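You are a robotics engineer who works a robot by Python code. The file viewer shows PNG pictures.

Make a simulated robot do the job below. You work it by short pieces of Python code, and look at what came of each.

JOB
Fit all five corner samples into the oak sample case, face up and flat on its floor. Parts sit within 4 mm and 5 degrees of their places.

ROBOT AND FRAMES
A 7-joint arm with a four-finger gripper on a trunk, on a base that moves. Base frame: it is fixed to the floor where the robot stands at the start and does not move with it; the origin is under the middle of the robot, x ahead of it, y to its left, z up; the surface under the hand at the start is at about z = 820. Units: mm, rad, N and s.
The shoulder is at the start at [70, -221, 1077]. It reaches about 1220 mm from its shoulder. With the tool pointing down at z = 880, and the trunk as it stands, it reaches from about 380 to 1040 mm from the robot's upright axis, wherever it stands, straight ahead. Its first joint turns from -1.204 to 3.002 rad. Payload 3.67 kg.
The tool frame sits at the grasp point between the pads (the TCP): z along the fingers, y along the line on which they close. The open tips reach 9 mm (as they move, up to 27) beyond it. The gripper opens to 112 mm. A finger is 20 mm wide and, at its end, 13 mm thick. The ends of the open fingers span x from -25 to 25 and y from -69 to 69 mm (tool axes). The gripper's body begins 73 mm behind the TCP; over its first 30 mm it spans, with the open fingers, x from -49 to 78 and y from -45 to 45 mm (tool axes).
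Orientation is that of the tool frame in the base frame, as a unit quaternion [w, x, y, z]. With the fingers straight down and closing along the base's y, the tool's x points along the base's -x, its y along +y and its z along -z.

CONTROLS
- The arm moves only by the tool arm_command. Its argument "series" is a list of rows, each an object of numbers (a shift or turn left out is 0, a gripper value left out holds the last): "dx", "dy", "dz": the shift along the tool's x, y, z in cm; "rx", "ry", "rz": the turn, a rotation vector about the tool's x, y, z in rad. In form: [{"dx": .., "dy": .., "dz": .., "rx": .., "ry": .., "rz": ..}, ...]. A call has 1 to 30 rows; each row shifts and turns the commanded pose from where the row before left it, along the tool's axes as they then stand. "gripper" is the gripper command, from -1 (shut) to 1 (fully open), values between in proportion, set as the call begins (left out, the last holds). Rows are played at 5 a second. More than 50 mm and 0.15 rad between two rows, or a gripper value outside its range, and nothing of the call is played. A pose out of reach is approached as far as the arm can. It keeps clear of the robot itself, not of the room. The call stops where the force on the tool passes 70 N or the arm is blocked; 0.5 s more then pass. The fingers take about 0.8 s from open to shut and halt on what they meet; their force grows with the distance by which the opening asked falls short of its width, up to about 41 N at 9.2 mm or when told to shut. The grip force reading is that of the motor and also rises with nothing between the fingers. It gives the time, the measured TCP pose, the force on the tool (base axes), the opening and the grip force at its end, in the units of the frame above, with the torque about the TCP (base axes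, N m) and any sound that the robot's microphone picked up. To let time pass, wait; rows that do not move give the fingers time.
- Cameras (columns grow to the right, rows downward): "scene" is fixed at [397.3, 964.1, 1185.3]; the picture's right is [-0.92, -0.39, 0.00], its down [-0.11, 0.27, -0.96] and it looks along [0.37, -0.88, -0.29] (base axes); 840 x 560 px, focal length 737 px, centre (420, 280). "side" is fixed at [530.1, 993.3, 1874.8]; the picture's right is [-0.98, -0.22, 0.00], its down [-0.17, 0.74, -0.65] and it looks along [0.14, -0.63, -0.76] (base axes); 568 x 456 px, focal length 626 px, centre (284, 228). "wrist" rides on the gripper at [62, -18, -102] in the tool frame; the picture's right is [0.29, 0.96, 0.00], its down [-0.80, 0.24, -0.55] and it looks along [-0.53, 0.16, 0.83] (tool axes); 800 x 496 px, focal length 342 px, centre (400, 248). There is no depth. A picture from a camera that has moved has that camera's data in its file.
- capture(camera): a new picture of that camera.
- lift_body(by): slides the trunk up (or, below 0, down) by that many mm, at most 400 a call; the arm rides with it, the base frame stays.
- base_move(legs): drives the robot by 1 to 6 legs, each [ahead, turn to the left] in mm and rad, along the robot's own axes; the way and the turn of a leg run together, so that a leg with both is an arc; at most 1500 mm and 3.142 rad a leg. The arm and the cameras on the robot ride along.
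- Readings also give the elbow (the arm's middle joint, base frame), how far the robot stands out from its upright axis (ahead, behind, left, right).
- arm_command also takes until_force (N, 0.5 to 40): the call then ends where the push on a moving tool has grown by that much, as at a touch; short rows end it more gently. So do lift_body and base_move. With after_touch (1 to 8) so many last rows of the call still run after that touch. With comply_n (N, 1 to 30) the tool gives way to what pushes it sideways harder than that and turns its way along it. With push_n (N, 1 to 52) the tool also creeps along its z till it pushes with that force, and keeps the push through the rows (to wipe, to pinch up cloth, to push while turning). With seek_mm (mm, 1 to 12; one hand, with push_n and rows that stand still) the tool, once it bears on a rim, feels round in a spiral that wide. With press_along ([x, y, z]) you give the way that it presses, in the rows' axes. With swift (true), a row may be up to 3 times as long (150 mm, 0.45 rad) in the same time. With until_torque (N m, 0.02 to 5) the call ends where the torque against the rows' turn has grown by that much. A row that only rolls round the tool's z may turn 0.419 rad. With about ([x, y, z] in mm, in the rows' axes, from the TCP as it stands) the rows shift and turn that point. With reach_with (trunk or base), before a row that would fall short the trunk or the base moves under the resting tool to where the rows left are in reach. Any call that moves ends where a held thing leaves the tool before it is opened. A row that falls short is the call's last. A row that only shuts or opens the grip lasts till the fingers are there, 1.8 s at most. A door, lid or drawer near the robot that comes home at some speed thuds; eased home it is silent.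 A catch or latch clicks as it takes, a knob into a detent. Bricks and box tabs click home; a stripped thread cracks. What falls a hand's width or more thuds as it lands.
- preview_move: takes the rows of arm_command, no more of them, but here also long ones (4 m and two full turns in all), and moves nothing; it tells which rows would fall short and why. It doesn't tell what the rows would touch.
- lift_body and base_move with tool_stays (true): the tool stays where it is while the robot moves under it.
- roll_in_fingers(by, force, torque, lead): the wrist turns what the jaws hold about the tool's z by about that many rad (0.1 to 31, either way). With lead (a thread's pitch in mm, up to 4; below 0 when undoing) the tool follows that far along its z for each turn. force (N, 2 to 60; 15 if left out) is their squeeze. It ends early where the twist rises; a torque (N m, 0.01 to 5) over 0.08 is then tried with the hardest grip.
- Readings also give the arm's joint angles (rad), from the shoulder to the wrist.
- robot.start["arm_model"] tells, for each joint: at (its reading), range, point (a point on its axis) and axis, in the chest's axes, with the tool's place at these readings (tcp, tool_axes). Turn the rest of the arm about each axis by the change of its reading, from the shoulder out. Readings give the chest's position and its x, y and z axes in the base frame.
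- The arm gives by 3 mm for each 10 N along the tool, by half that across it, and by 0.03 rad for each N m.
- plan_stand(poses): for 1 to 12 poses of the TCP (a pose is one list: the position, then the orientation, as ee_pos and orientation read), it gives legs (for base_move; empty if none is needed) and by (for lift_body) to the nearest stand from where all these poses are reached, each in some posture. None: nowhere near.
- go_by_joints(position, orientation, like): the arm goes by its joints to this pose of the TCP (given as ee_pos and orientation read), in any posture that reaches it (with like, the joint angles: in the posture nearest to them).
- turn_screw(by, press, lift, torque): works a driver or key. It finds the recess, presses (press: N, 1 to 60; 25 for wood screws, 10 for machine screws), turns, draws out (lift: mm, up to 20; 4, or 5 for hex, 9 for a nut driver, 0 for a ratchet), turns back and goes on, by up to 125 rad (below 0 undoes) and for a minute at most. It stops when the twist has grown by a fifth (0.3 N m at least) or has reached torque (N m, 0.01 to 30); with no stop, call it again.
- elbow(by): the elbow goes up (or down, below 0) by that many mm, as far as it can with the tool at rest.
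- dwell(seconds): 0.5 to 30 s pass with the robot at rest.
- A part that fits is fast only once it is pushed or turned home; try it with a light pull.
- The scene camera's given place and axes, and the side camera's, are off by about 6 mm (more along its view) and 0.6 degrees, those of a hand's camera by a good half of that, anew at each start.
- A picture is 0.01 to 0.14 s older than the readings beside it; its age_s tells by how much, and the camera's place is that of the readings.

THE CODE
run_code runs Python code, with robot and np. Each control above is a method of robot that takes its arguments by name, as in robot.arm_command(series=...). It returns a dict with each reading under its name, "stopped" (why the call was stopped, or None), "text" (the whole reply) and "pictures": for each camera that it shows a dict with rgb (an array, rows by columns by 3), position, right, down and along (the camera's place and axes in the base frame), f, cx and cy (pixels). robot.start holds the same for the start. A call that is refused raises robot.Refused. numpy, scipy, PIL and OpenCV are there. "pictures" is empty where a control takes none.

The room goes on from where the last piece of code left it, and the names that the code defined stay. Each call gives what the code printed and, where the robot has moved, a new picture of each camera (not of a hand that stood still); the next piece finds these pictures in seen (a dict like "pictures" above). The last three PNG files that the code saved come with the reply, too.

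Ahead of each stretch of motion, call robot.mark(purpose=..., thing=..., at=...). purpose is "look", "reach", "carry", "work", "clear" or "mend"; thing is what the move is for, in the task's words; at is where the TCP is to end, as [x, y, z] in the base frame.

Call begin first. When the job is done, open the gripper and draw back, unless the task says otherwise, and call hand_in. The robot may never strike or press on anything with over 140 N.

Request:
begin()

```text
The code runs in /workdir/runs/start0.
time: 0.0
ee_pos: [471.6, 196.1, 1160.7]
orientation: [0.001, -0.001, 1.0, -0.001]
ft_force: [-0.3, 0.1, -0.2]
torque: [-0.02, -0.01, 0.03]
opening: 112.0
finger_force: 0.1
joint angles: [2.224, 0.192, 1.567, 1.864, 2.22, 1.506, -1.491]
elbow: [479.3, -282.0, 1389.5]
trunk travel left (down, up): [-525.0, 315.0]
robot x, y, heading: [4.2, 0.4, -0.002]
stands out: [571.0, 280.0, 300.0, 349.0]
chest position: [0.1, 0.1, 1076.9]
chest axes: [[1.0, 0.0, -0.0002], [0.0, 1.0, 0.0002], [0.0002, -0.0002, 1.0]]
at 0 s; pictures: scene, wrist, side
```

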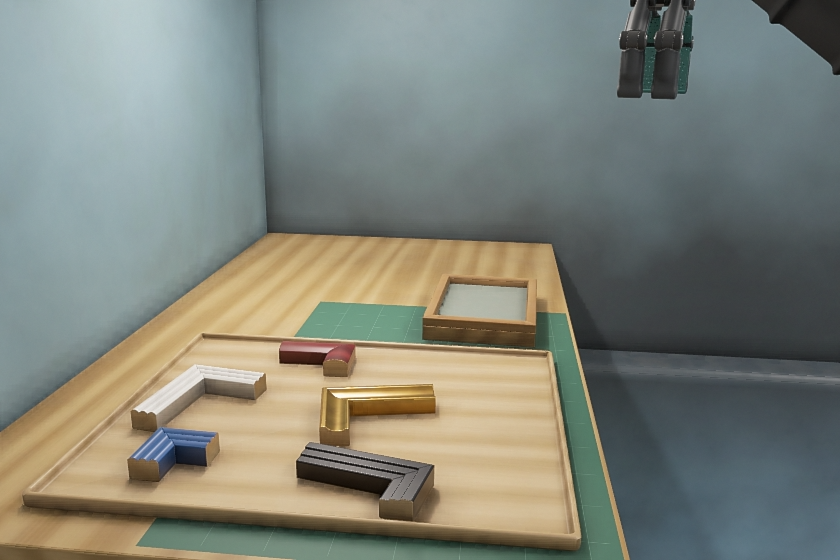

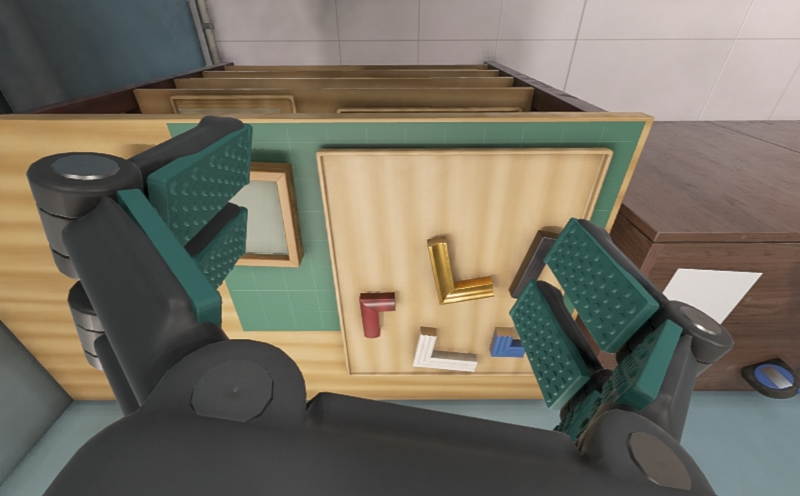

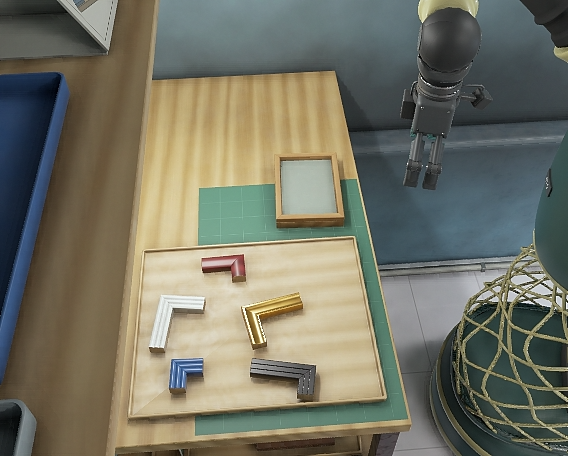

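```python
from PIL import Image
import cv2, pickle
print(robot.start.keys())
P=robot.start['pictures']
for k,v in P.items():
    print(k,{a:b for a,b in v.items() if a!='rgb'})
    Image.fromarray(v['rgb']).save(f'{k}0.png')
print(robot.start['arm_model'])
def crop(rgb,x0,y0,x1,y1,s,name,grid=True):
    im=Image.fromarray(rgb[y0:y1,x0:x1]).resize(((x1-x0)*s,(y1-y0)*s),Image.BICUBIC)
    im.save(name)
crop(P['scene']['rgb'],100,320,470,540,4,'a.png')
crop(P['side']['rgb'],130,140,400,420,5,'b.png')
crop(P['wrist']['rgb'],220,130,620,400,4,'c.png')
```

```text
dict_keys(['stopped', 'text', 'time', 'ee_pos', 'orientation', 'ft_force', 'torque', 'opening', 'finger_force', 'joint angles', 'elbow', 'trunk travel left (down, up)', 'robot x, y, heading', 'stands out', 'chest position', 'chest axes', 'pictures', 'arm_model'])
scene {'position': array([ 397.3,  964.1, 1185.3]), 'right': array([-0.9222, -0.3866,  0.    ]), 'down': array([-0.1132,  0.2699, -0.9562]), 'along': array([ 0.3697, -0.8819, -0.2927]), 'f': 736.9, 'cx': 420.0, 'cy': 280.0, 'age_s': 0.133}
wrist {'position': array([ 413.2,  176.5, 1265.6]), 'right': array([-0.2864,  0.9581, -0.    ]), 'down': array([0.7964, 0.2382, 0.5559]), 'along': array([ 0.5326,  0.1592, -0.8313]), 'f': 341.5, 'cx': 400.0, 'cy': 248.0, 'age_s': 0.112}
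side {'position': array([ 530.1,  993.3, 1874.8]), 'right': array([-0.9756, -0.2195,  0.    ]), 'down': array([-0.1667,  0.7409, -0.6507]), 'along': array([ 0.1428, -0.6348, -0.7594]), 'f': 626.4, 'cx': 284.0, 'cy': 228.0, 'age_s': 0.101}
{'at': [2.22337, 0.19234, 1.56818, 1.86436, 2.21936, 1.50692, -1.49103], 'range': [[-1.15192, 2.96706], [-0.40143, 2.56563], [-2.56563, 2.56563], [0.03491, 2.51327], [-2.86234, 2.86234], [-2.00713, 2.00713], [-3.00197, 3.00197]], 'point': [[69.8, -136.0, 0.1], [69.8, -221.3, 0.1], [191.5, -251.1, 93.1], [480.9, -284.7, 314.3], [497.8, -128.2, 326.6], [472.0, 196.5, 305.8], [472.1, 196.5, 250.8]], 'axis': [[0.0, -1.0, 0.0002], [0.6073, -0.0001, -0.7945], [0.7798, -0.191, 0.5961], [-0.6069, 0.0027, 0.7948], [-0.0788, 0.9949, -0.0636], [-0.9969, -0.079, -0.001], [0.0009, 0.0003, -1.0]], 'slides': [False, False, False, False, False, False, False], 'tcp': [472.3, 196.6, 84.3], 'tool_axes': [[-1.0, 0.0007, -0.0009], [0.0007, 1.0, 0.0003], [0.0009, 0.0003, -1.0]]}
at 0 s; pictures: a.png, b.png, c.png
```

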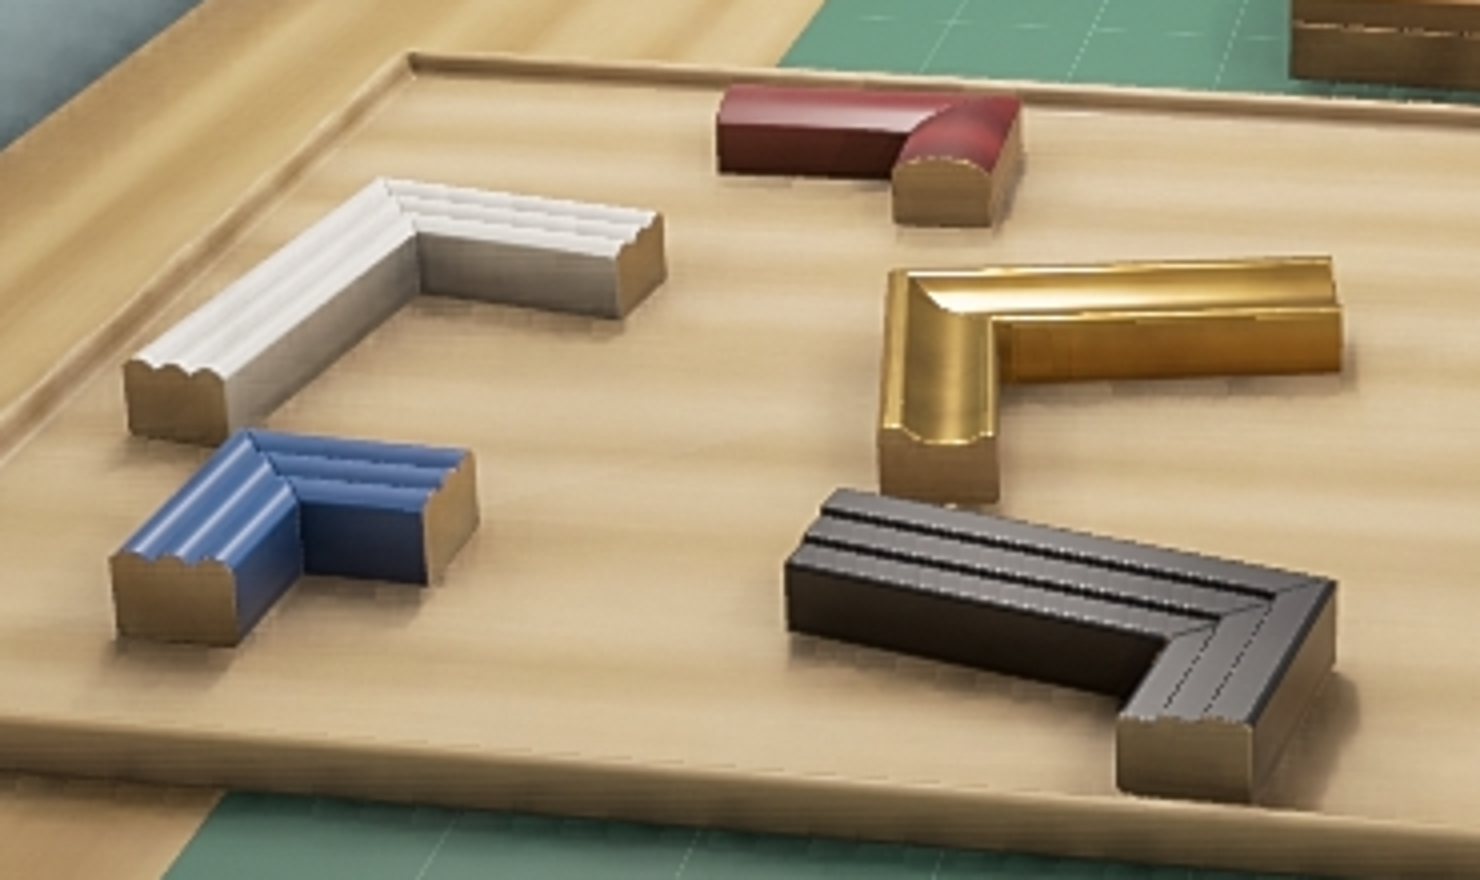

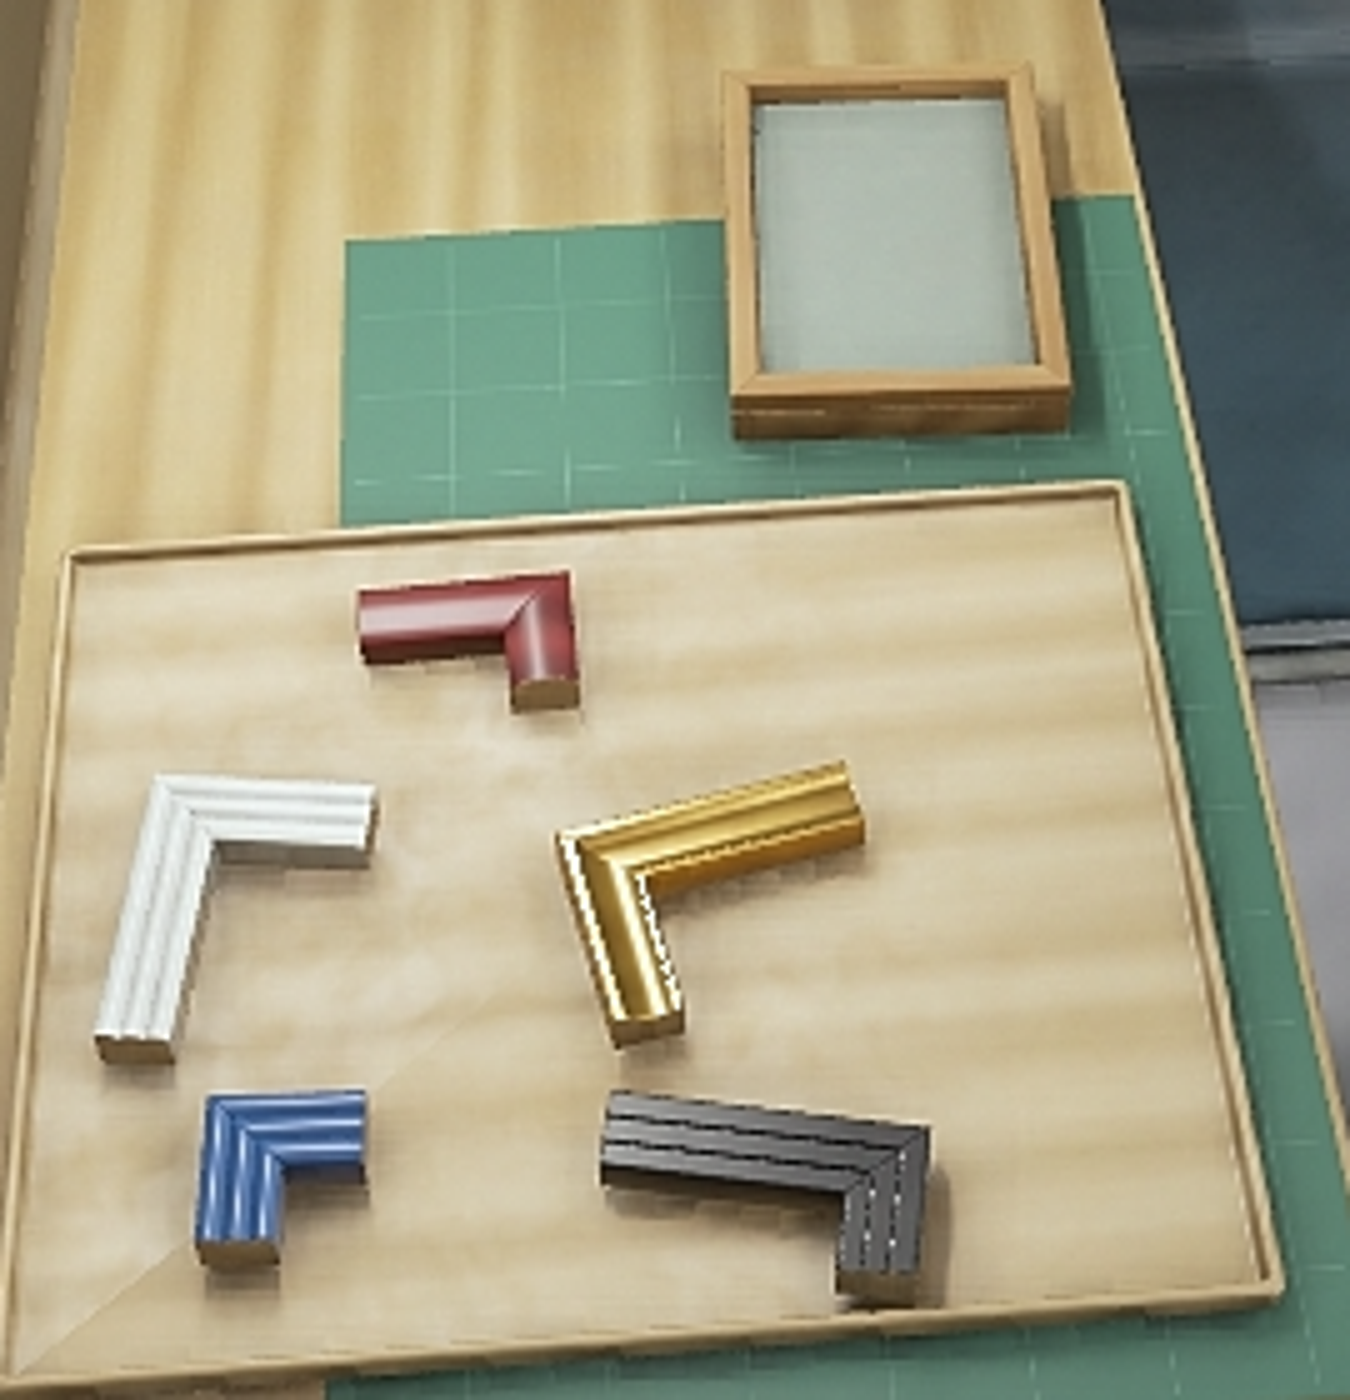

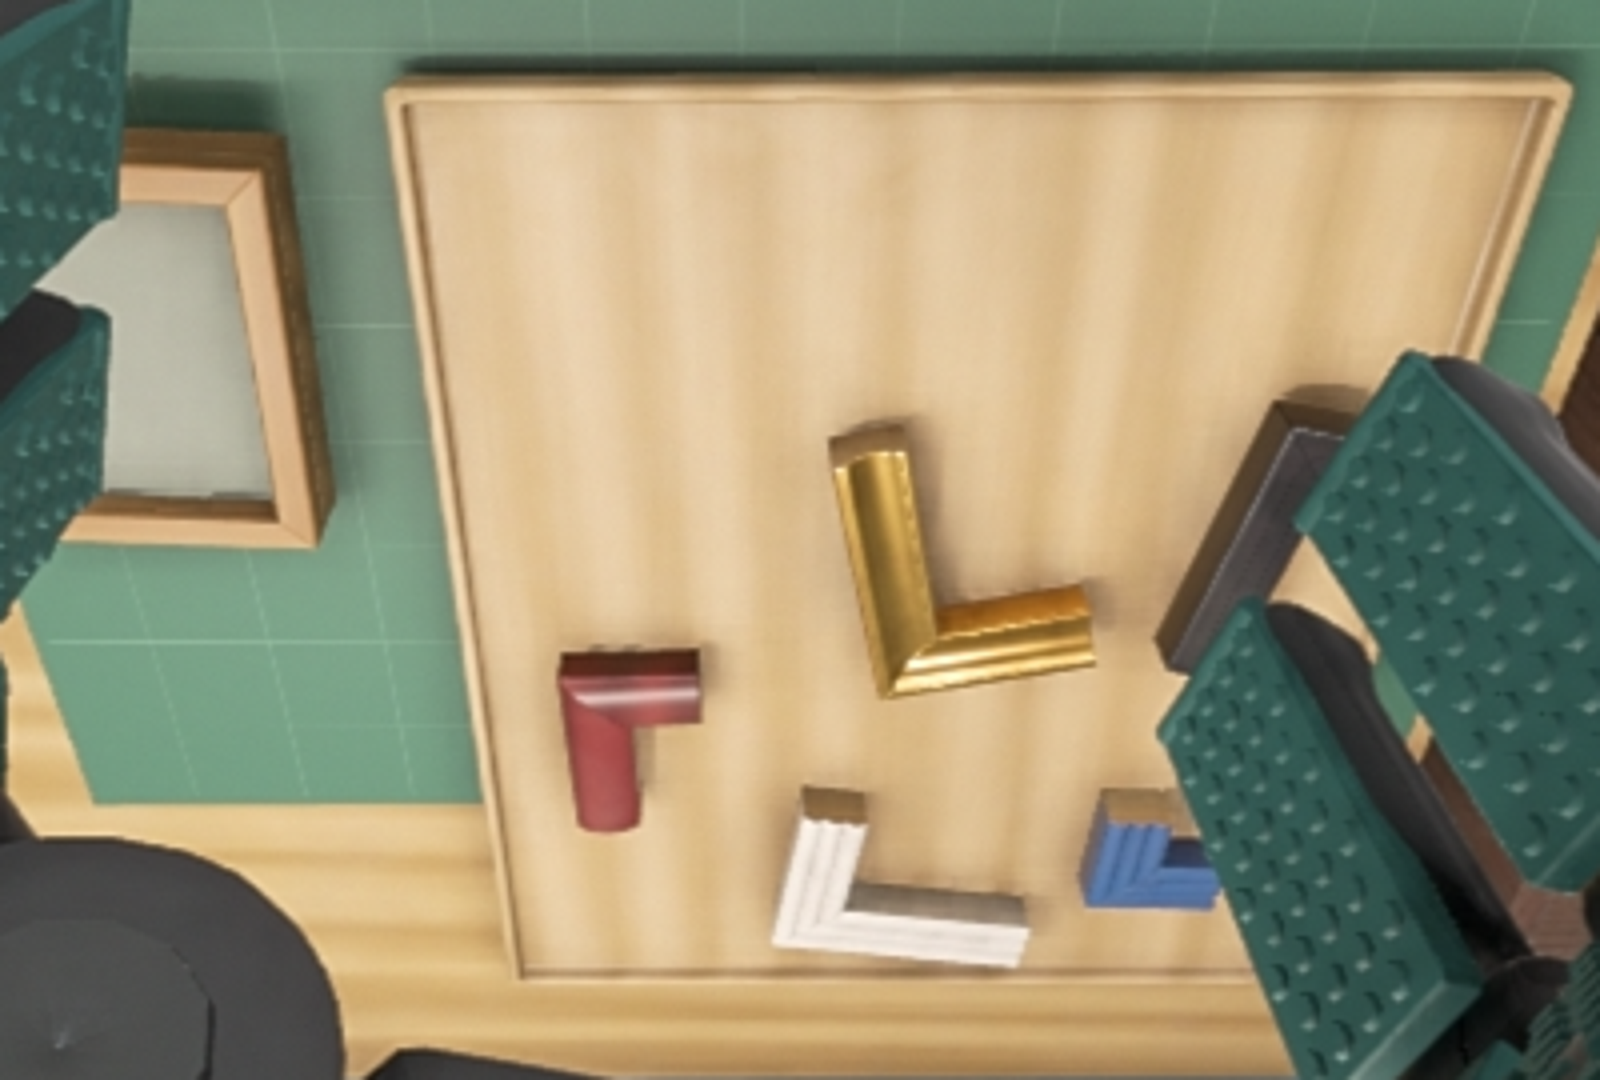

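```python
def avgcap(cam,n=6):
    ims=[];
    for i in range(n):
        r=robot.capture(camera=cam); p=r['pictures'][cam]; ims.append(p['rgb'].astype(float))
    p=dict(p); p['rgb']=np.clip(np.mean(ims,0)+.5,0,255).astype(np.uint8); p['std']=np.std(ims,0).mean()
    return p
C0={k:avgcap(k) for k in ['scene','side','wrist']}
print({k:v['std'] for k,v in C0.items()})
def proj(c,X):
    X=np.asarray(X,float)-c['position']
    z=X@c['along']
    return np.stack([c['cx']+c['f']*(X@c['right'])/z,c['cy']+c['f']*(X@c['down'])/z],-1)
def ray(c,u,v):
    d=c['along']+c['right']*(u-c['cx'])/c['f']+c['down']*(v-c['cy'])/c['f']
    return d/np.linalg.norm(d)
def onz(c,u,v,z):
    d=ray(c,u,v); return c['position']+d*(z-c['position'][2])/d[2]
def rect(c,z,x0,x1,y0,y1,s):
    # image: up=+x, left=+y
    xs=x1-(np.arange(int((x1-x0)*s))+.5)/s; ys=y1-(np.arange(int((y1-y0)*s))+.5)/s
    X,Y=np.meshgrid(xs,ys,indexing='ij')
    uv=proj(c,np.stack([X,Y,np.full_like(X,z)],-1))-0.5
    return cv2.remap(c['rgb'],uv[...,0].astype(np.float32),uv[...,1].astype(np.float32),cv2.INTER_CUBIC)
for k in C0:
    Image.fromarray(rect(C0[k],840,400,1050,-250,550,1.6)).save(f'r_{k}.png')
```

```text
{'scene': np.float64(0.6627563366552918), 'side': np.float64(0.6617979155601221), 'wrist': np.float64(5.777233761498486)}
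at 0 s; pictures: r_scene.png, r_side.png, r_wrist.png
```

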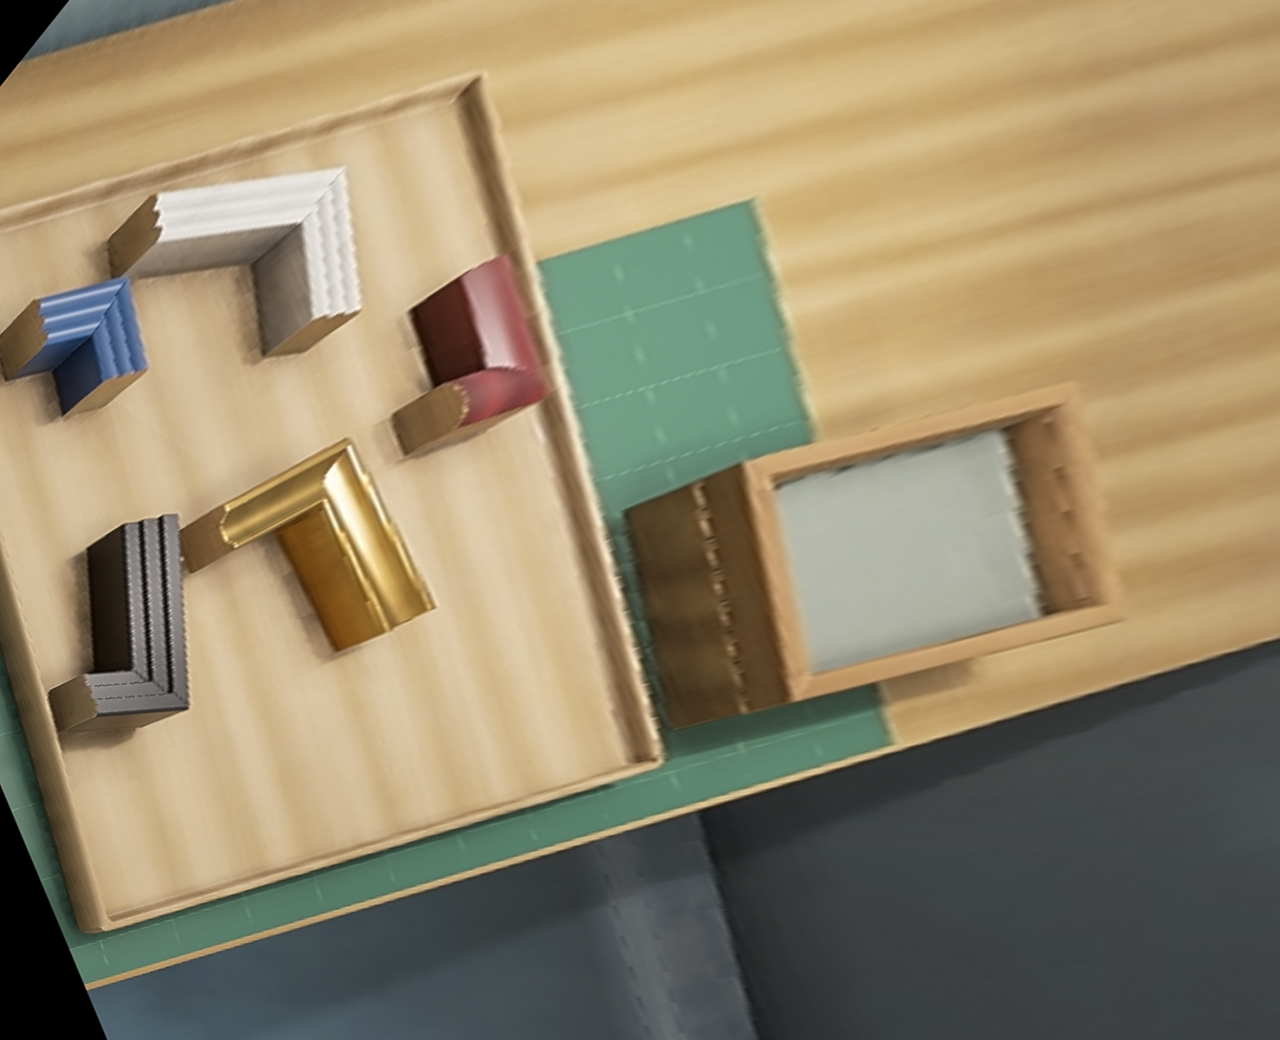

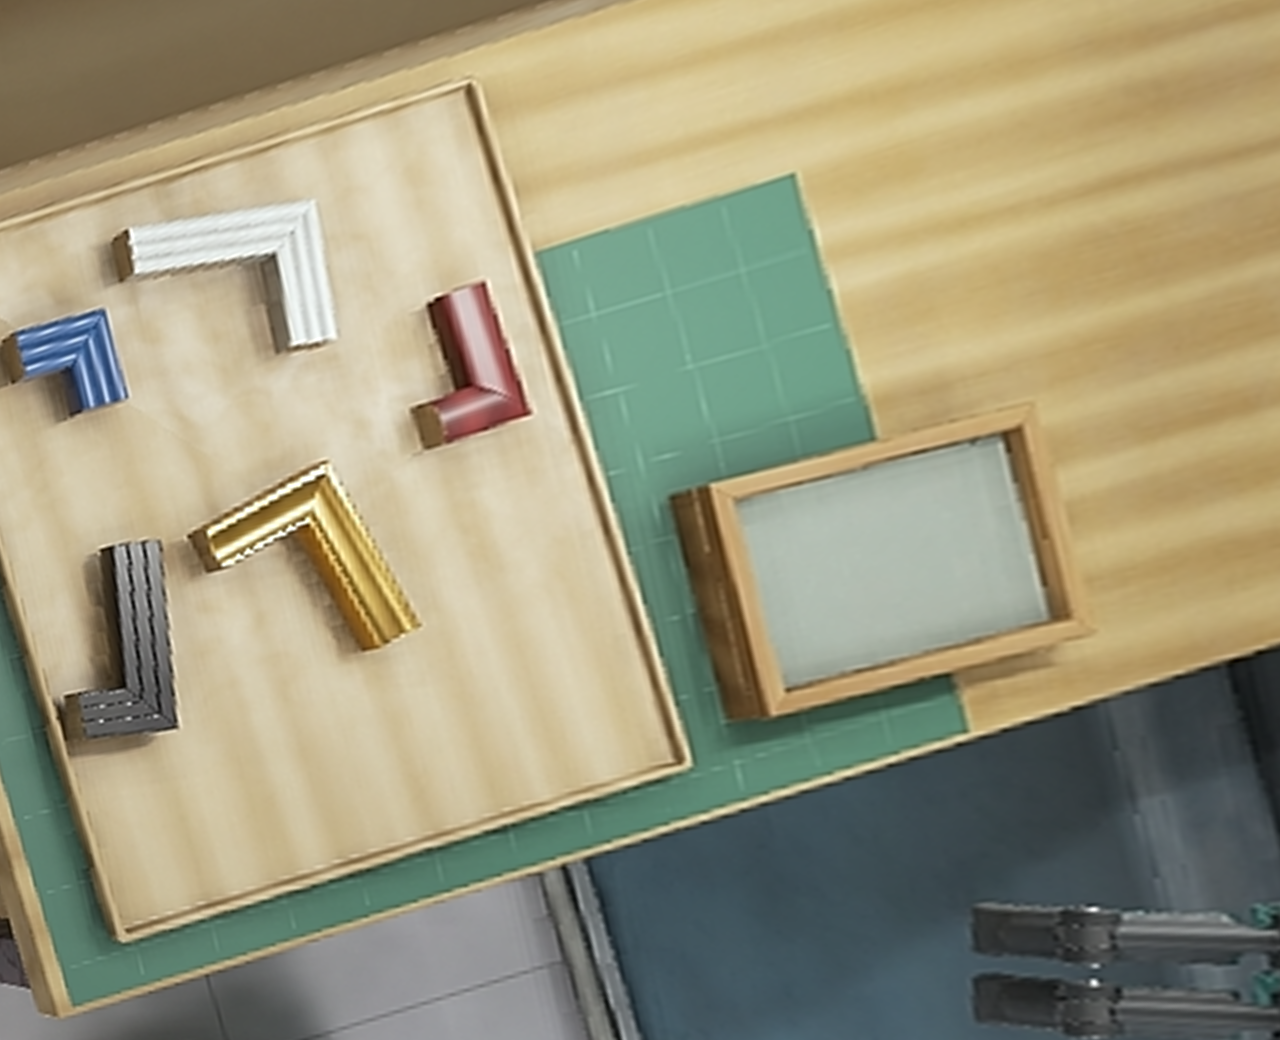

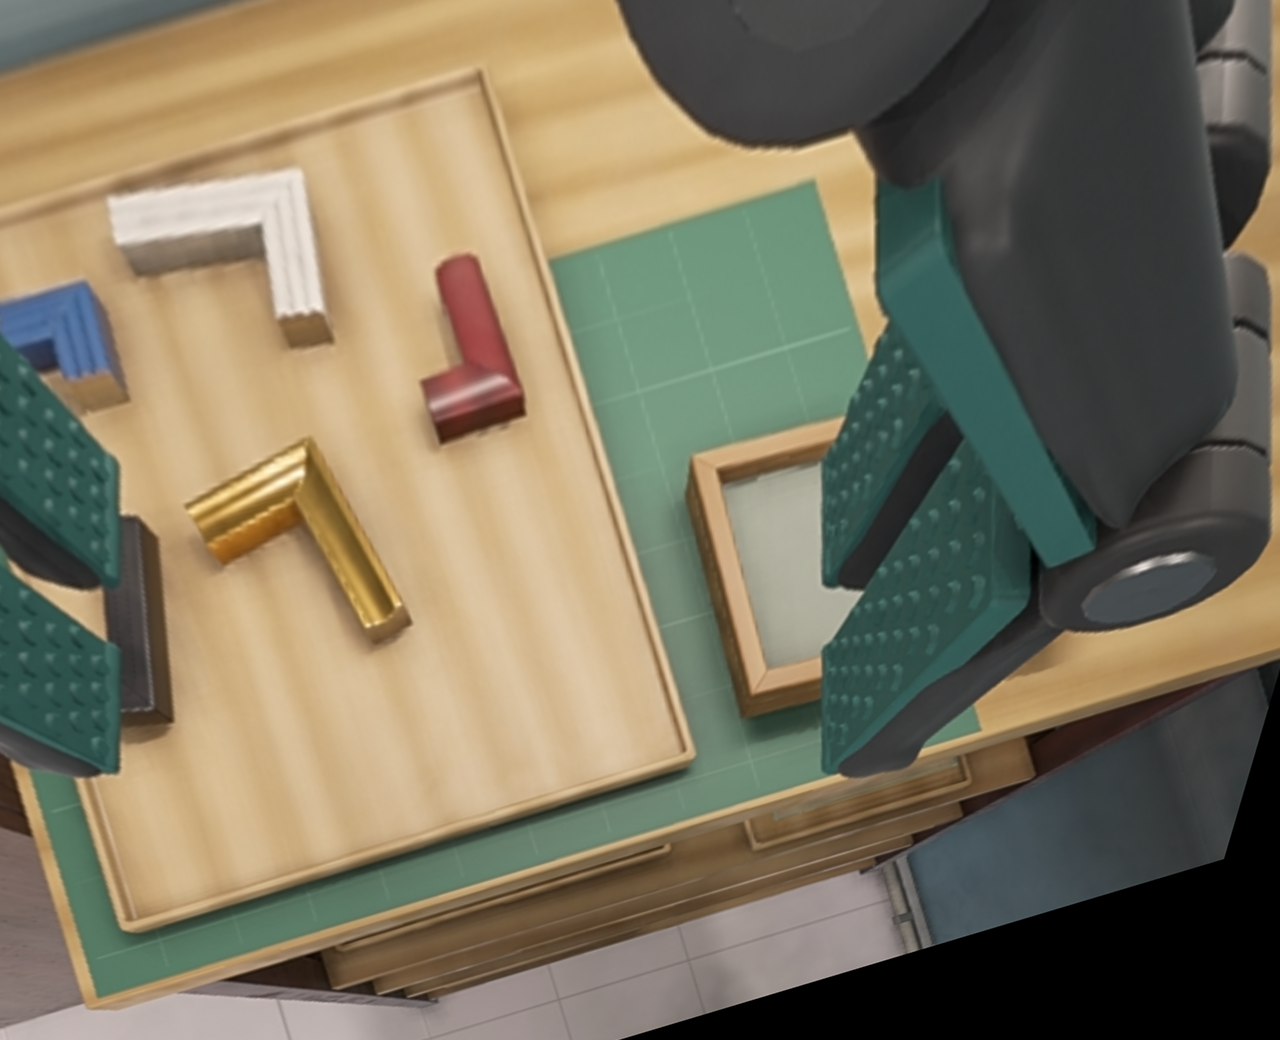

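```python
from PIL import ImageDraw
def zoom(c,x0,y0,x1,y1,s,name,step=10,lines=None,pts=None,gain=1.0,gamma=1.0):
    rgb=c['rgb'] if isinstance(c,dict) else c
    a=rgb[y0:y1,x0:x1].astype(float)/255
    a=np.clip((a*gain)**gamma,0,1)
    im=Image.fromarray((a*255).astype(np.uint8)).resize(((x1-x0)*s,(y1-y0)*s),Image.BICUBIC)
    d=ImageDraw.Draw(im)
    if step:
        for x in range((x0//step+1)*step,x1,step):
            d.line([((x-x0)*s,0),((x-x0)*s,8)],fill=(255,0,0)); d.text(((x-x0)*s+2,8),str(x),fill=(255,0,0))
        for y in range((y0//step+1)*step,y1,step):
            d.line([(0,(y-y0)*s),(8,(y-y0)*s)],fill=(255,0,0)); d.text((10,(y-y0)*s-5),str(y),fill=(255,0,0))
    if lines is not None:
        for L in lines:
            L=np.asarray(L)
            d.line([((p[0]-x0)*s,(p[1]-y0)*s) for p in L],fill=(0,255,255),width=1)
    if pts is not None:
        for p in pts:
            x,y=(p[0]-x0)*s,(p[1]-y0)*s
            d.ellipse([x-2,y-2,x+2,y+2],outline=(255,0,255))
    im.save(name)
zoom(C0['scene'],410,265,570,365,9,'a.png')
zoom(C0['side'],260,140,370,250,10,'b.png')
zoom(C0['wrist'],220,135,350,285,8,'c.png')
for i in range(4):
    r=robot.capture(camera='wrist'); print(r['pictures']['wrist']['rgb'].mean((0,1)), r['time'] if 'time' in r else None)
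```

```text
[132.25504032 126.10642641 111.3684375 ] None
[125.03328377 119.17626764 105.16739667] None
[119.37171371 113.74967238 100.31074093] None
[118.92484879 113.32220766  99.93078881] None
at 0 s; pictures: a.png, b.png, c.png
```

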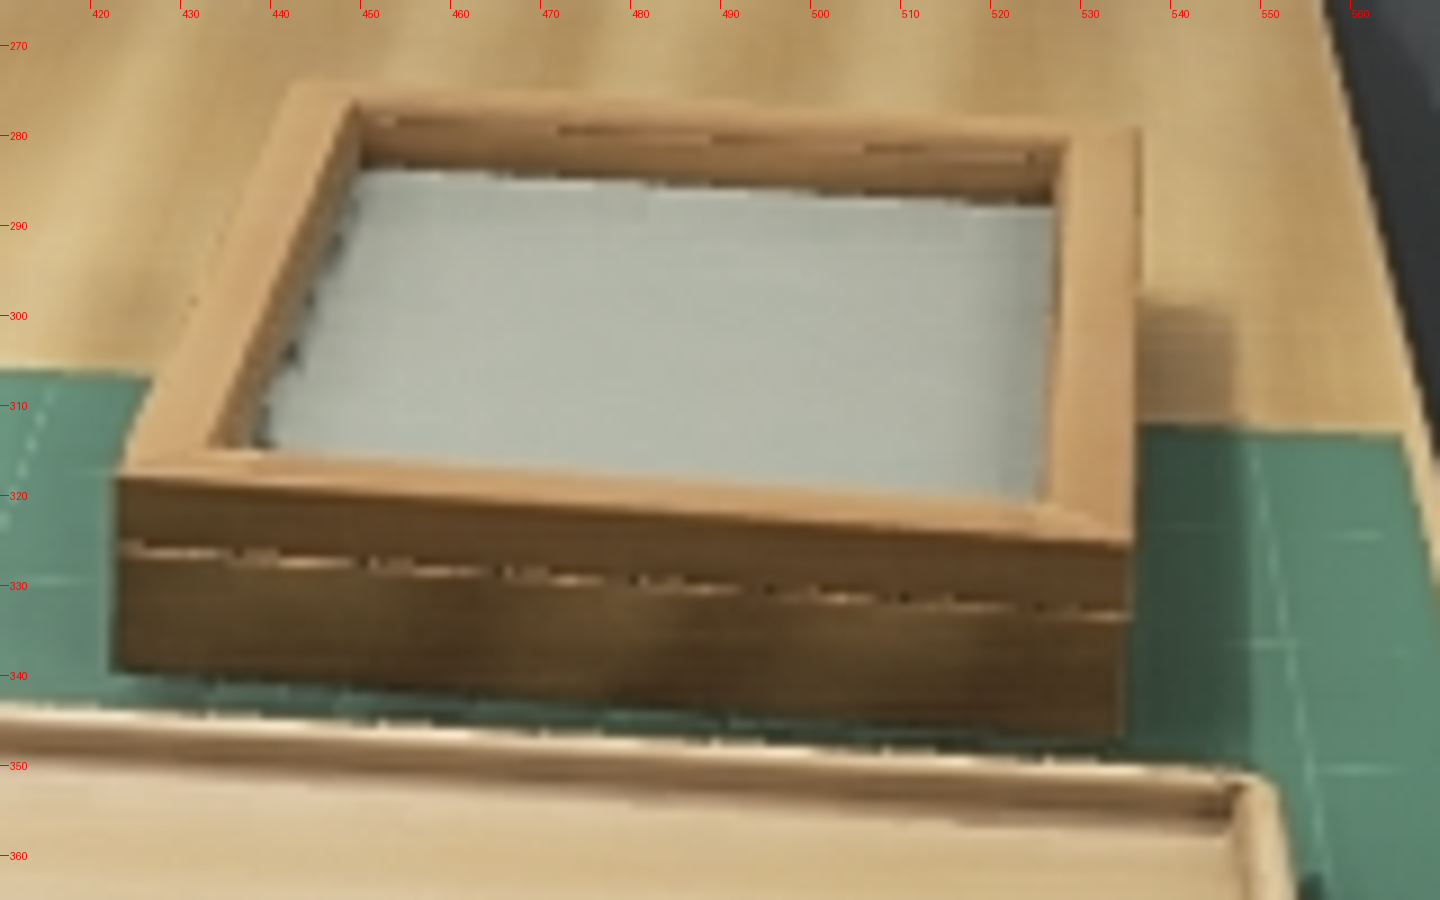

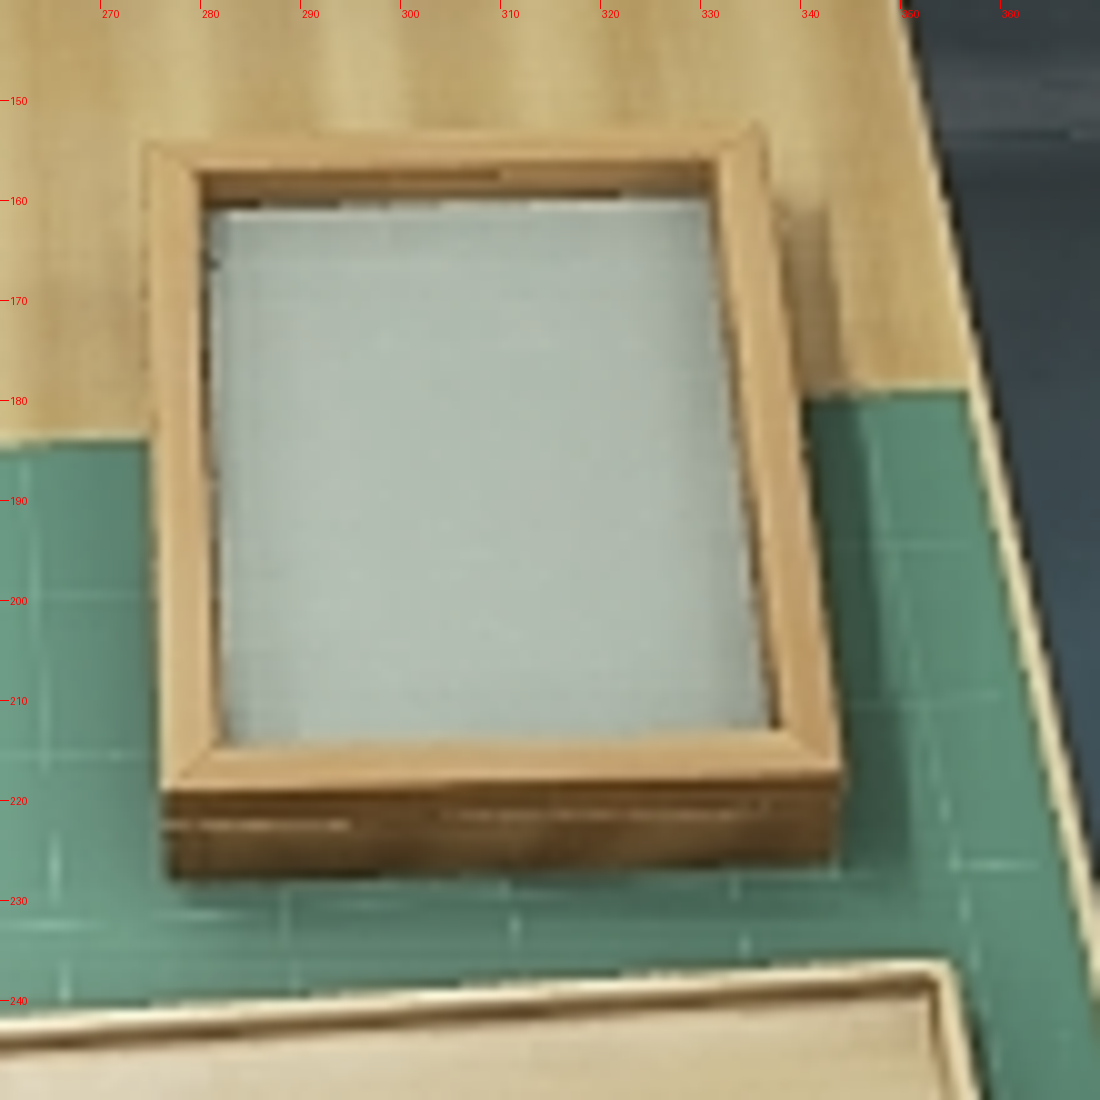

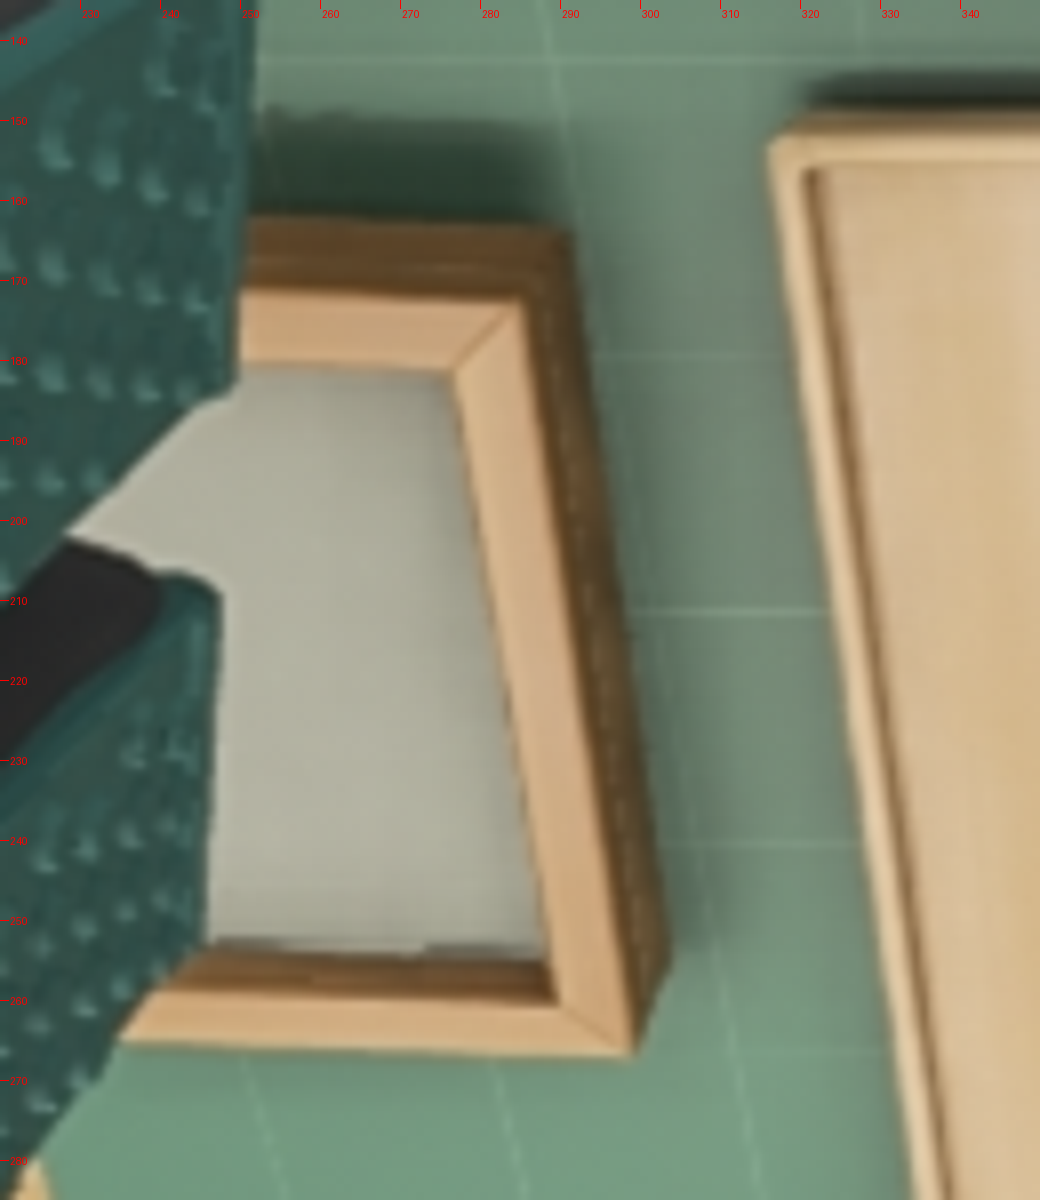

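```python
zoom(C0['scene'],115,350,285,495,9,'a.png')
zoom(C0['scene'],265,330,450,455,8,'b.png')
zoom(C0['scene'],285,430,450,535,9,'c.png',gamma=0.7)
```

```text
at 0 s; pictures: a.png, b.png, c.png
```

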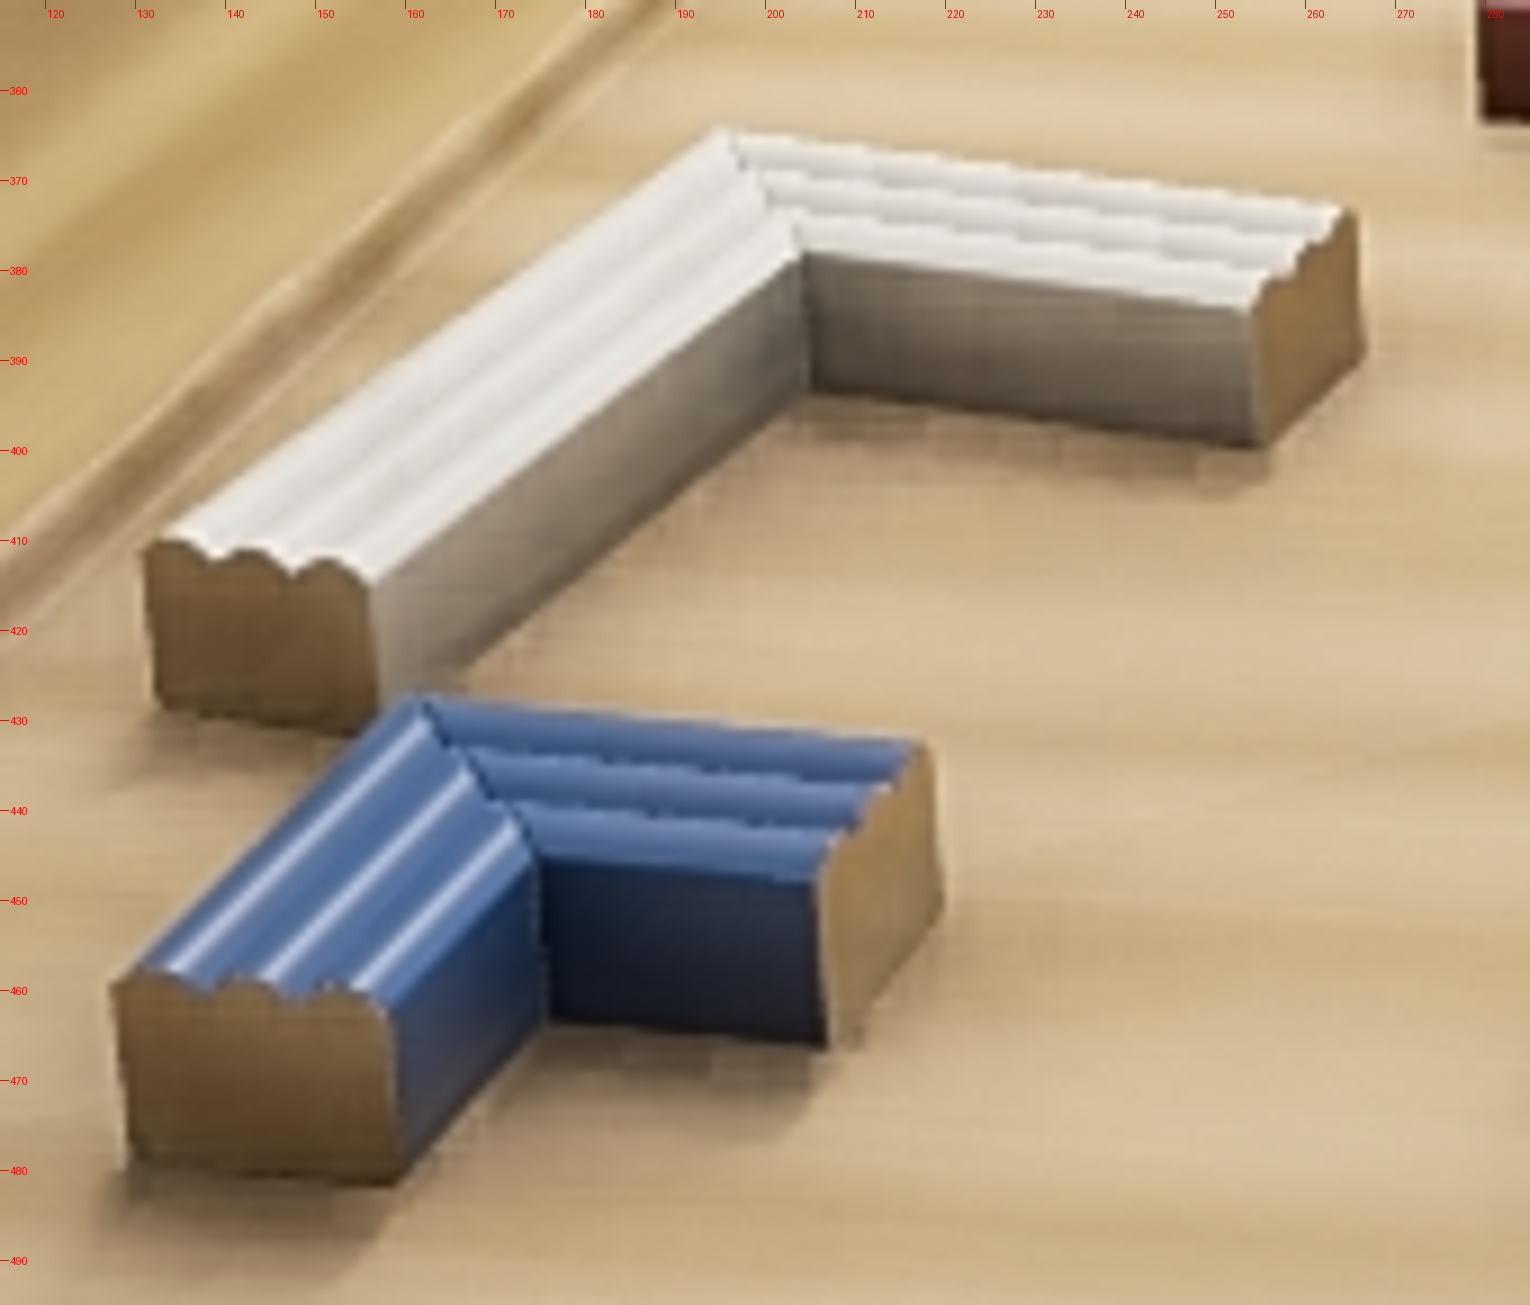

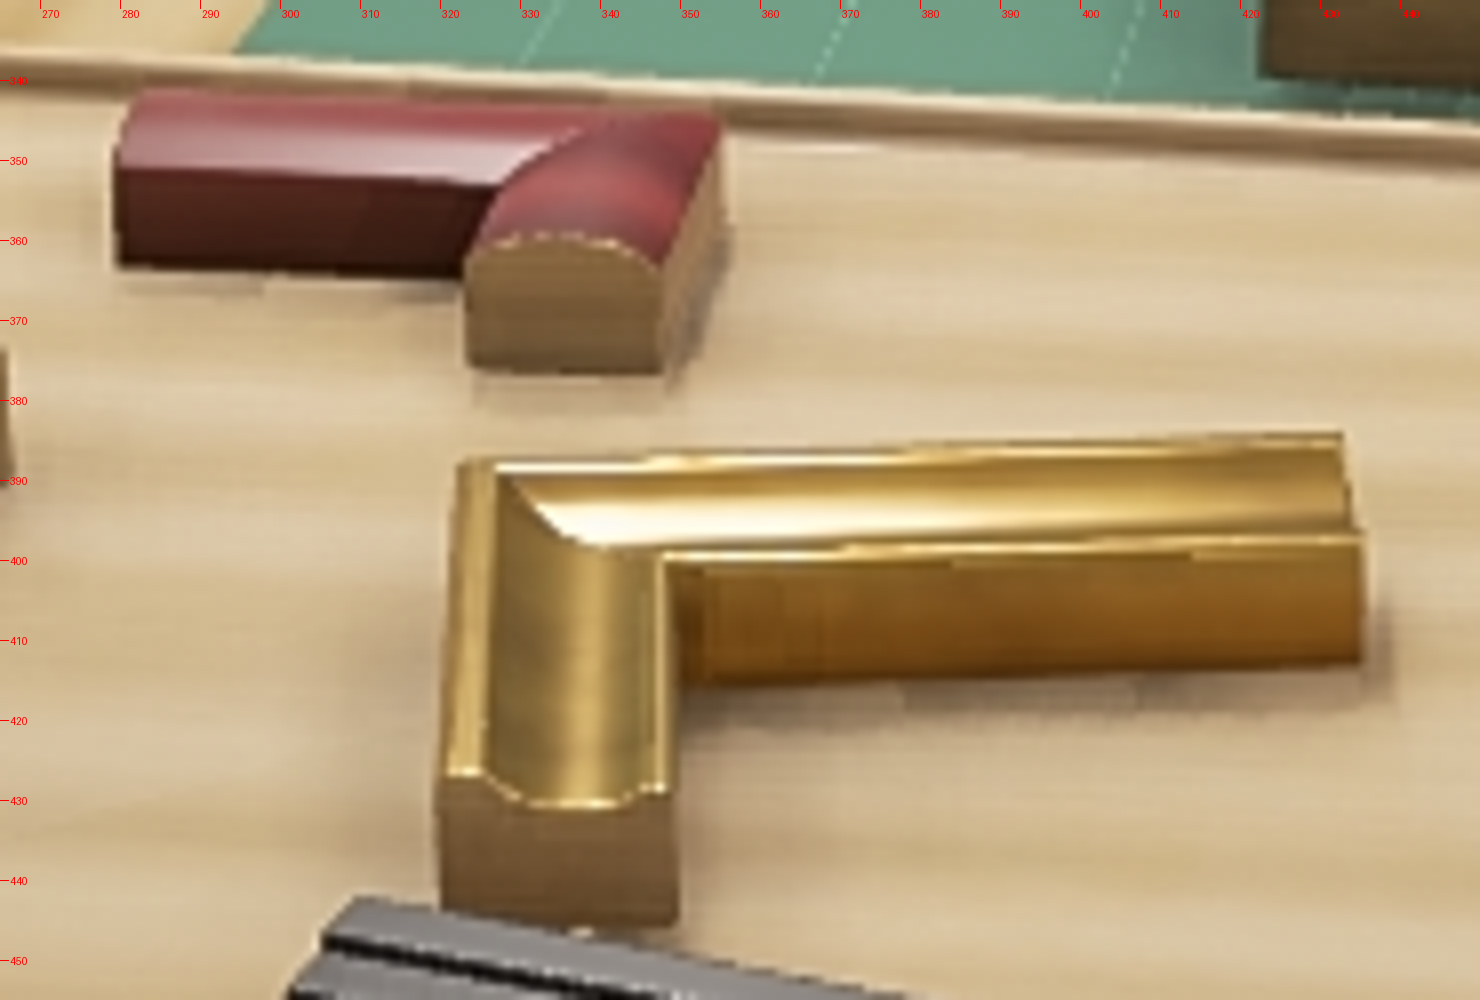

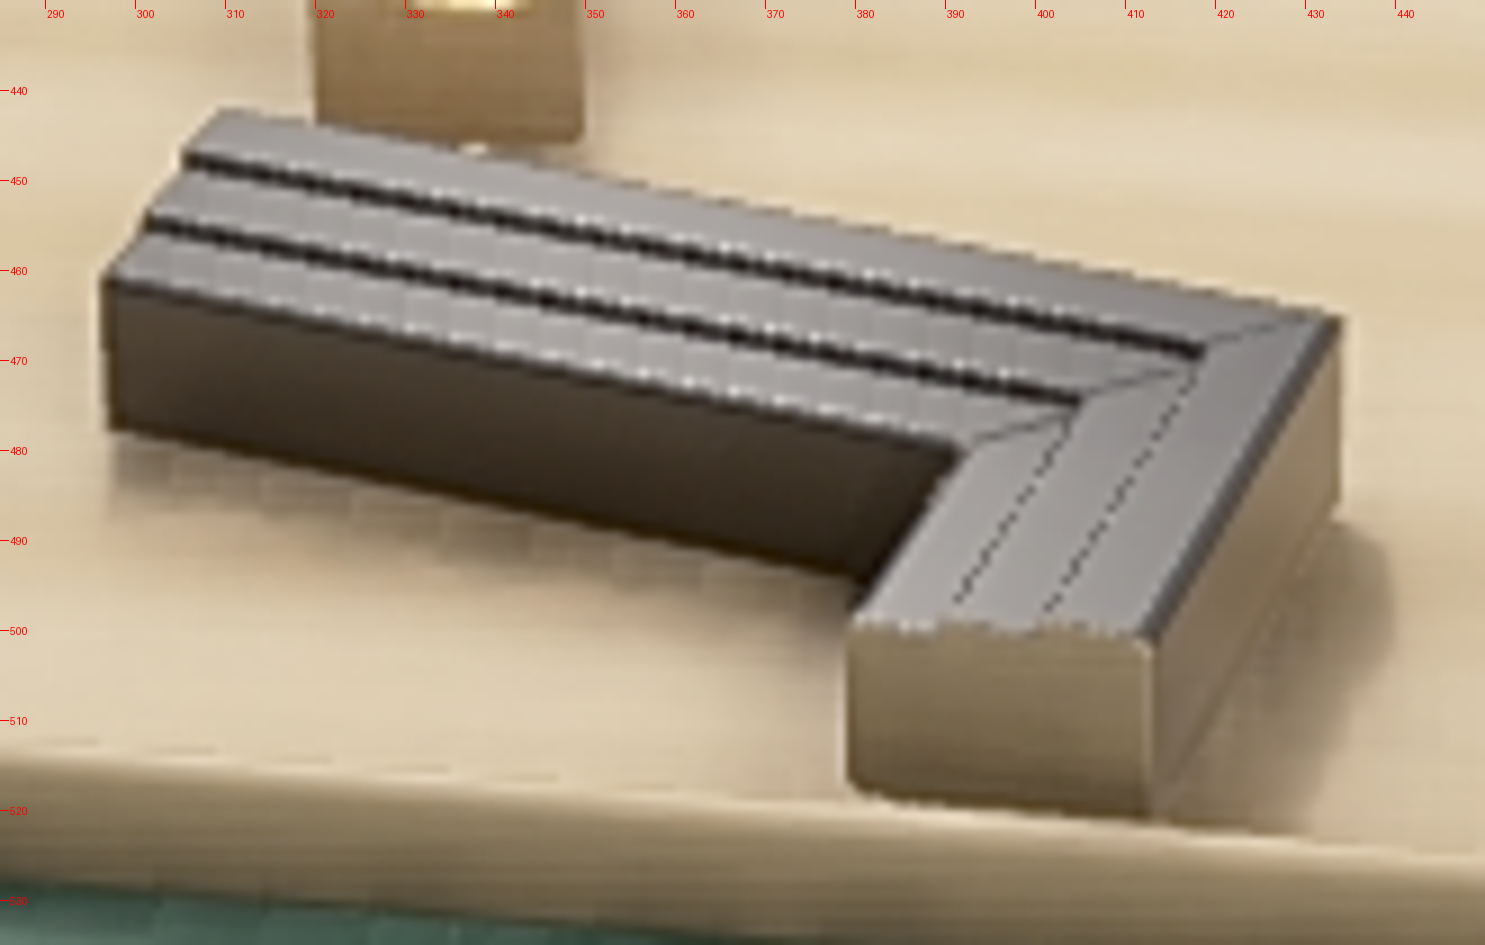

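```python
zoom(C0['side'],140,240,260,405,8,'a.png')
zoom(C0['side'],230,280,340,415,10,'b.png')
zoom(C0['wrist'],345,220,570,385,7,'c.png',gamma=0.8)
```

```text
at 0 s; pictures: a.png, b.png, c.png
```

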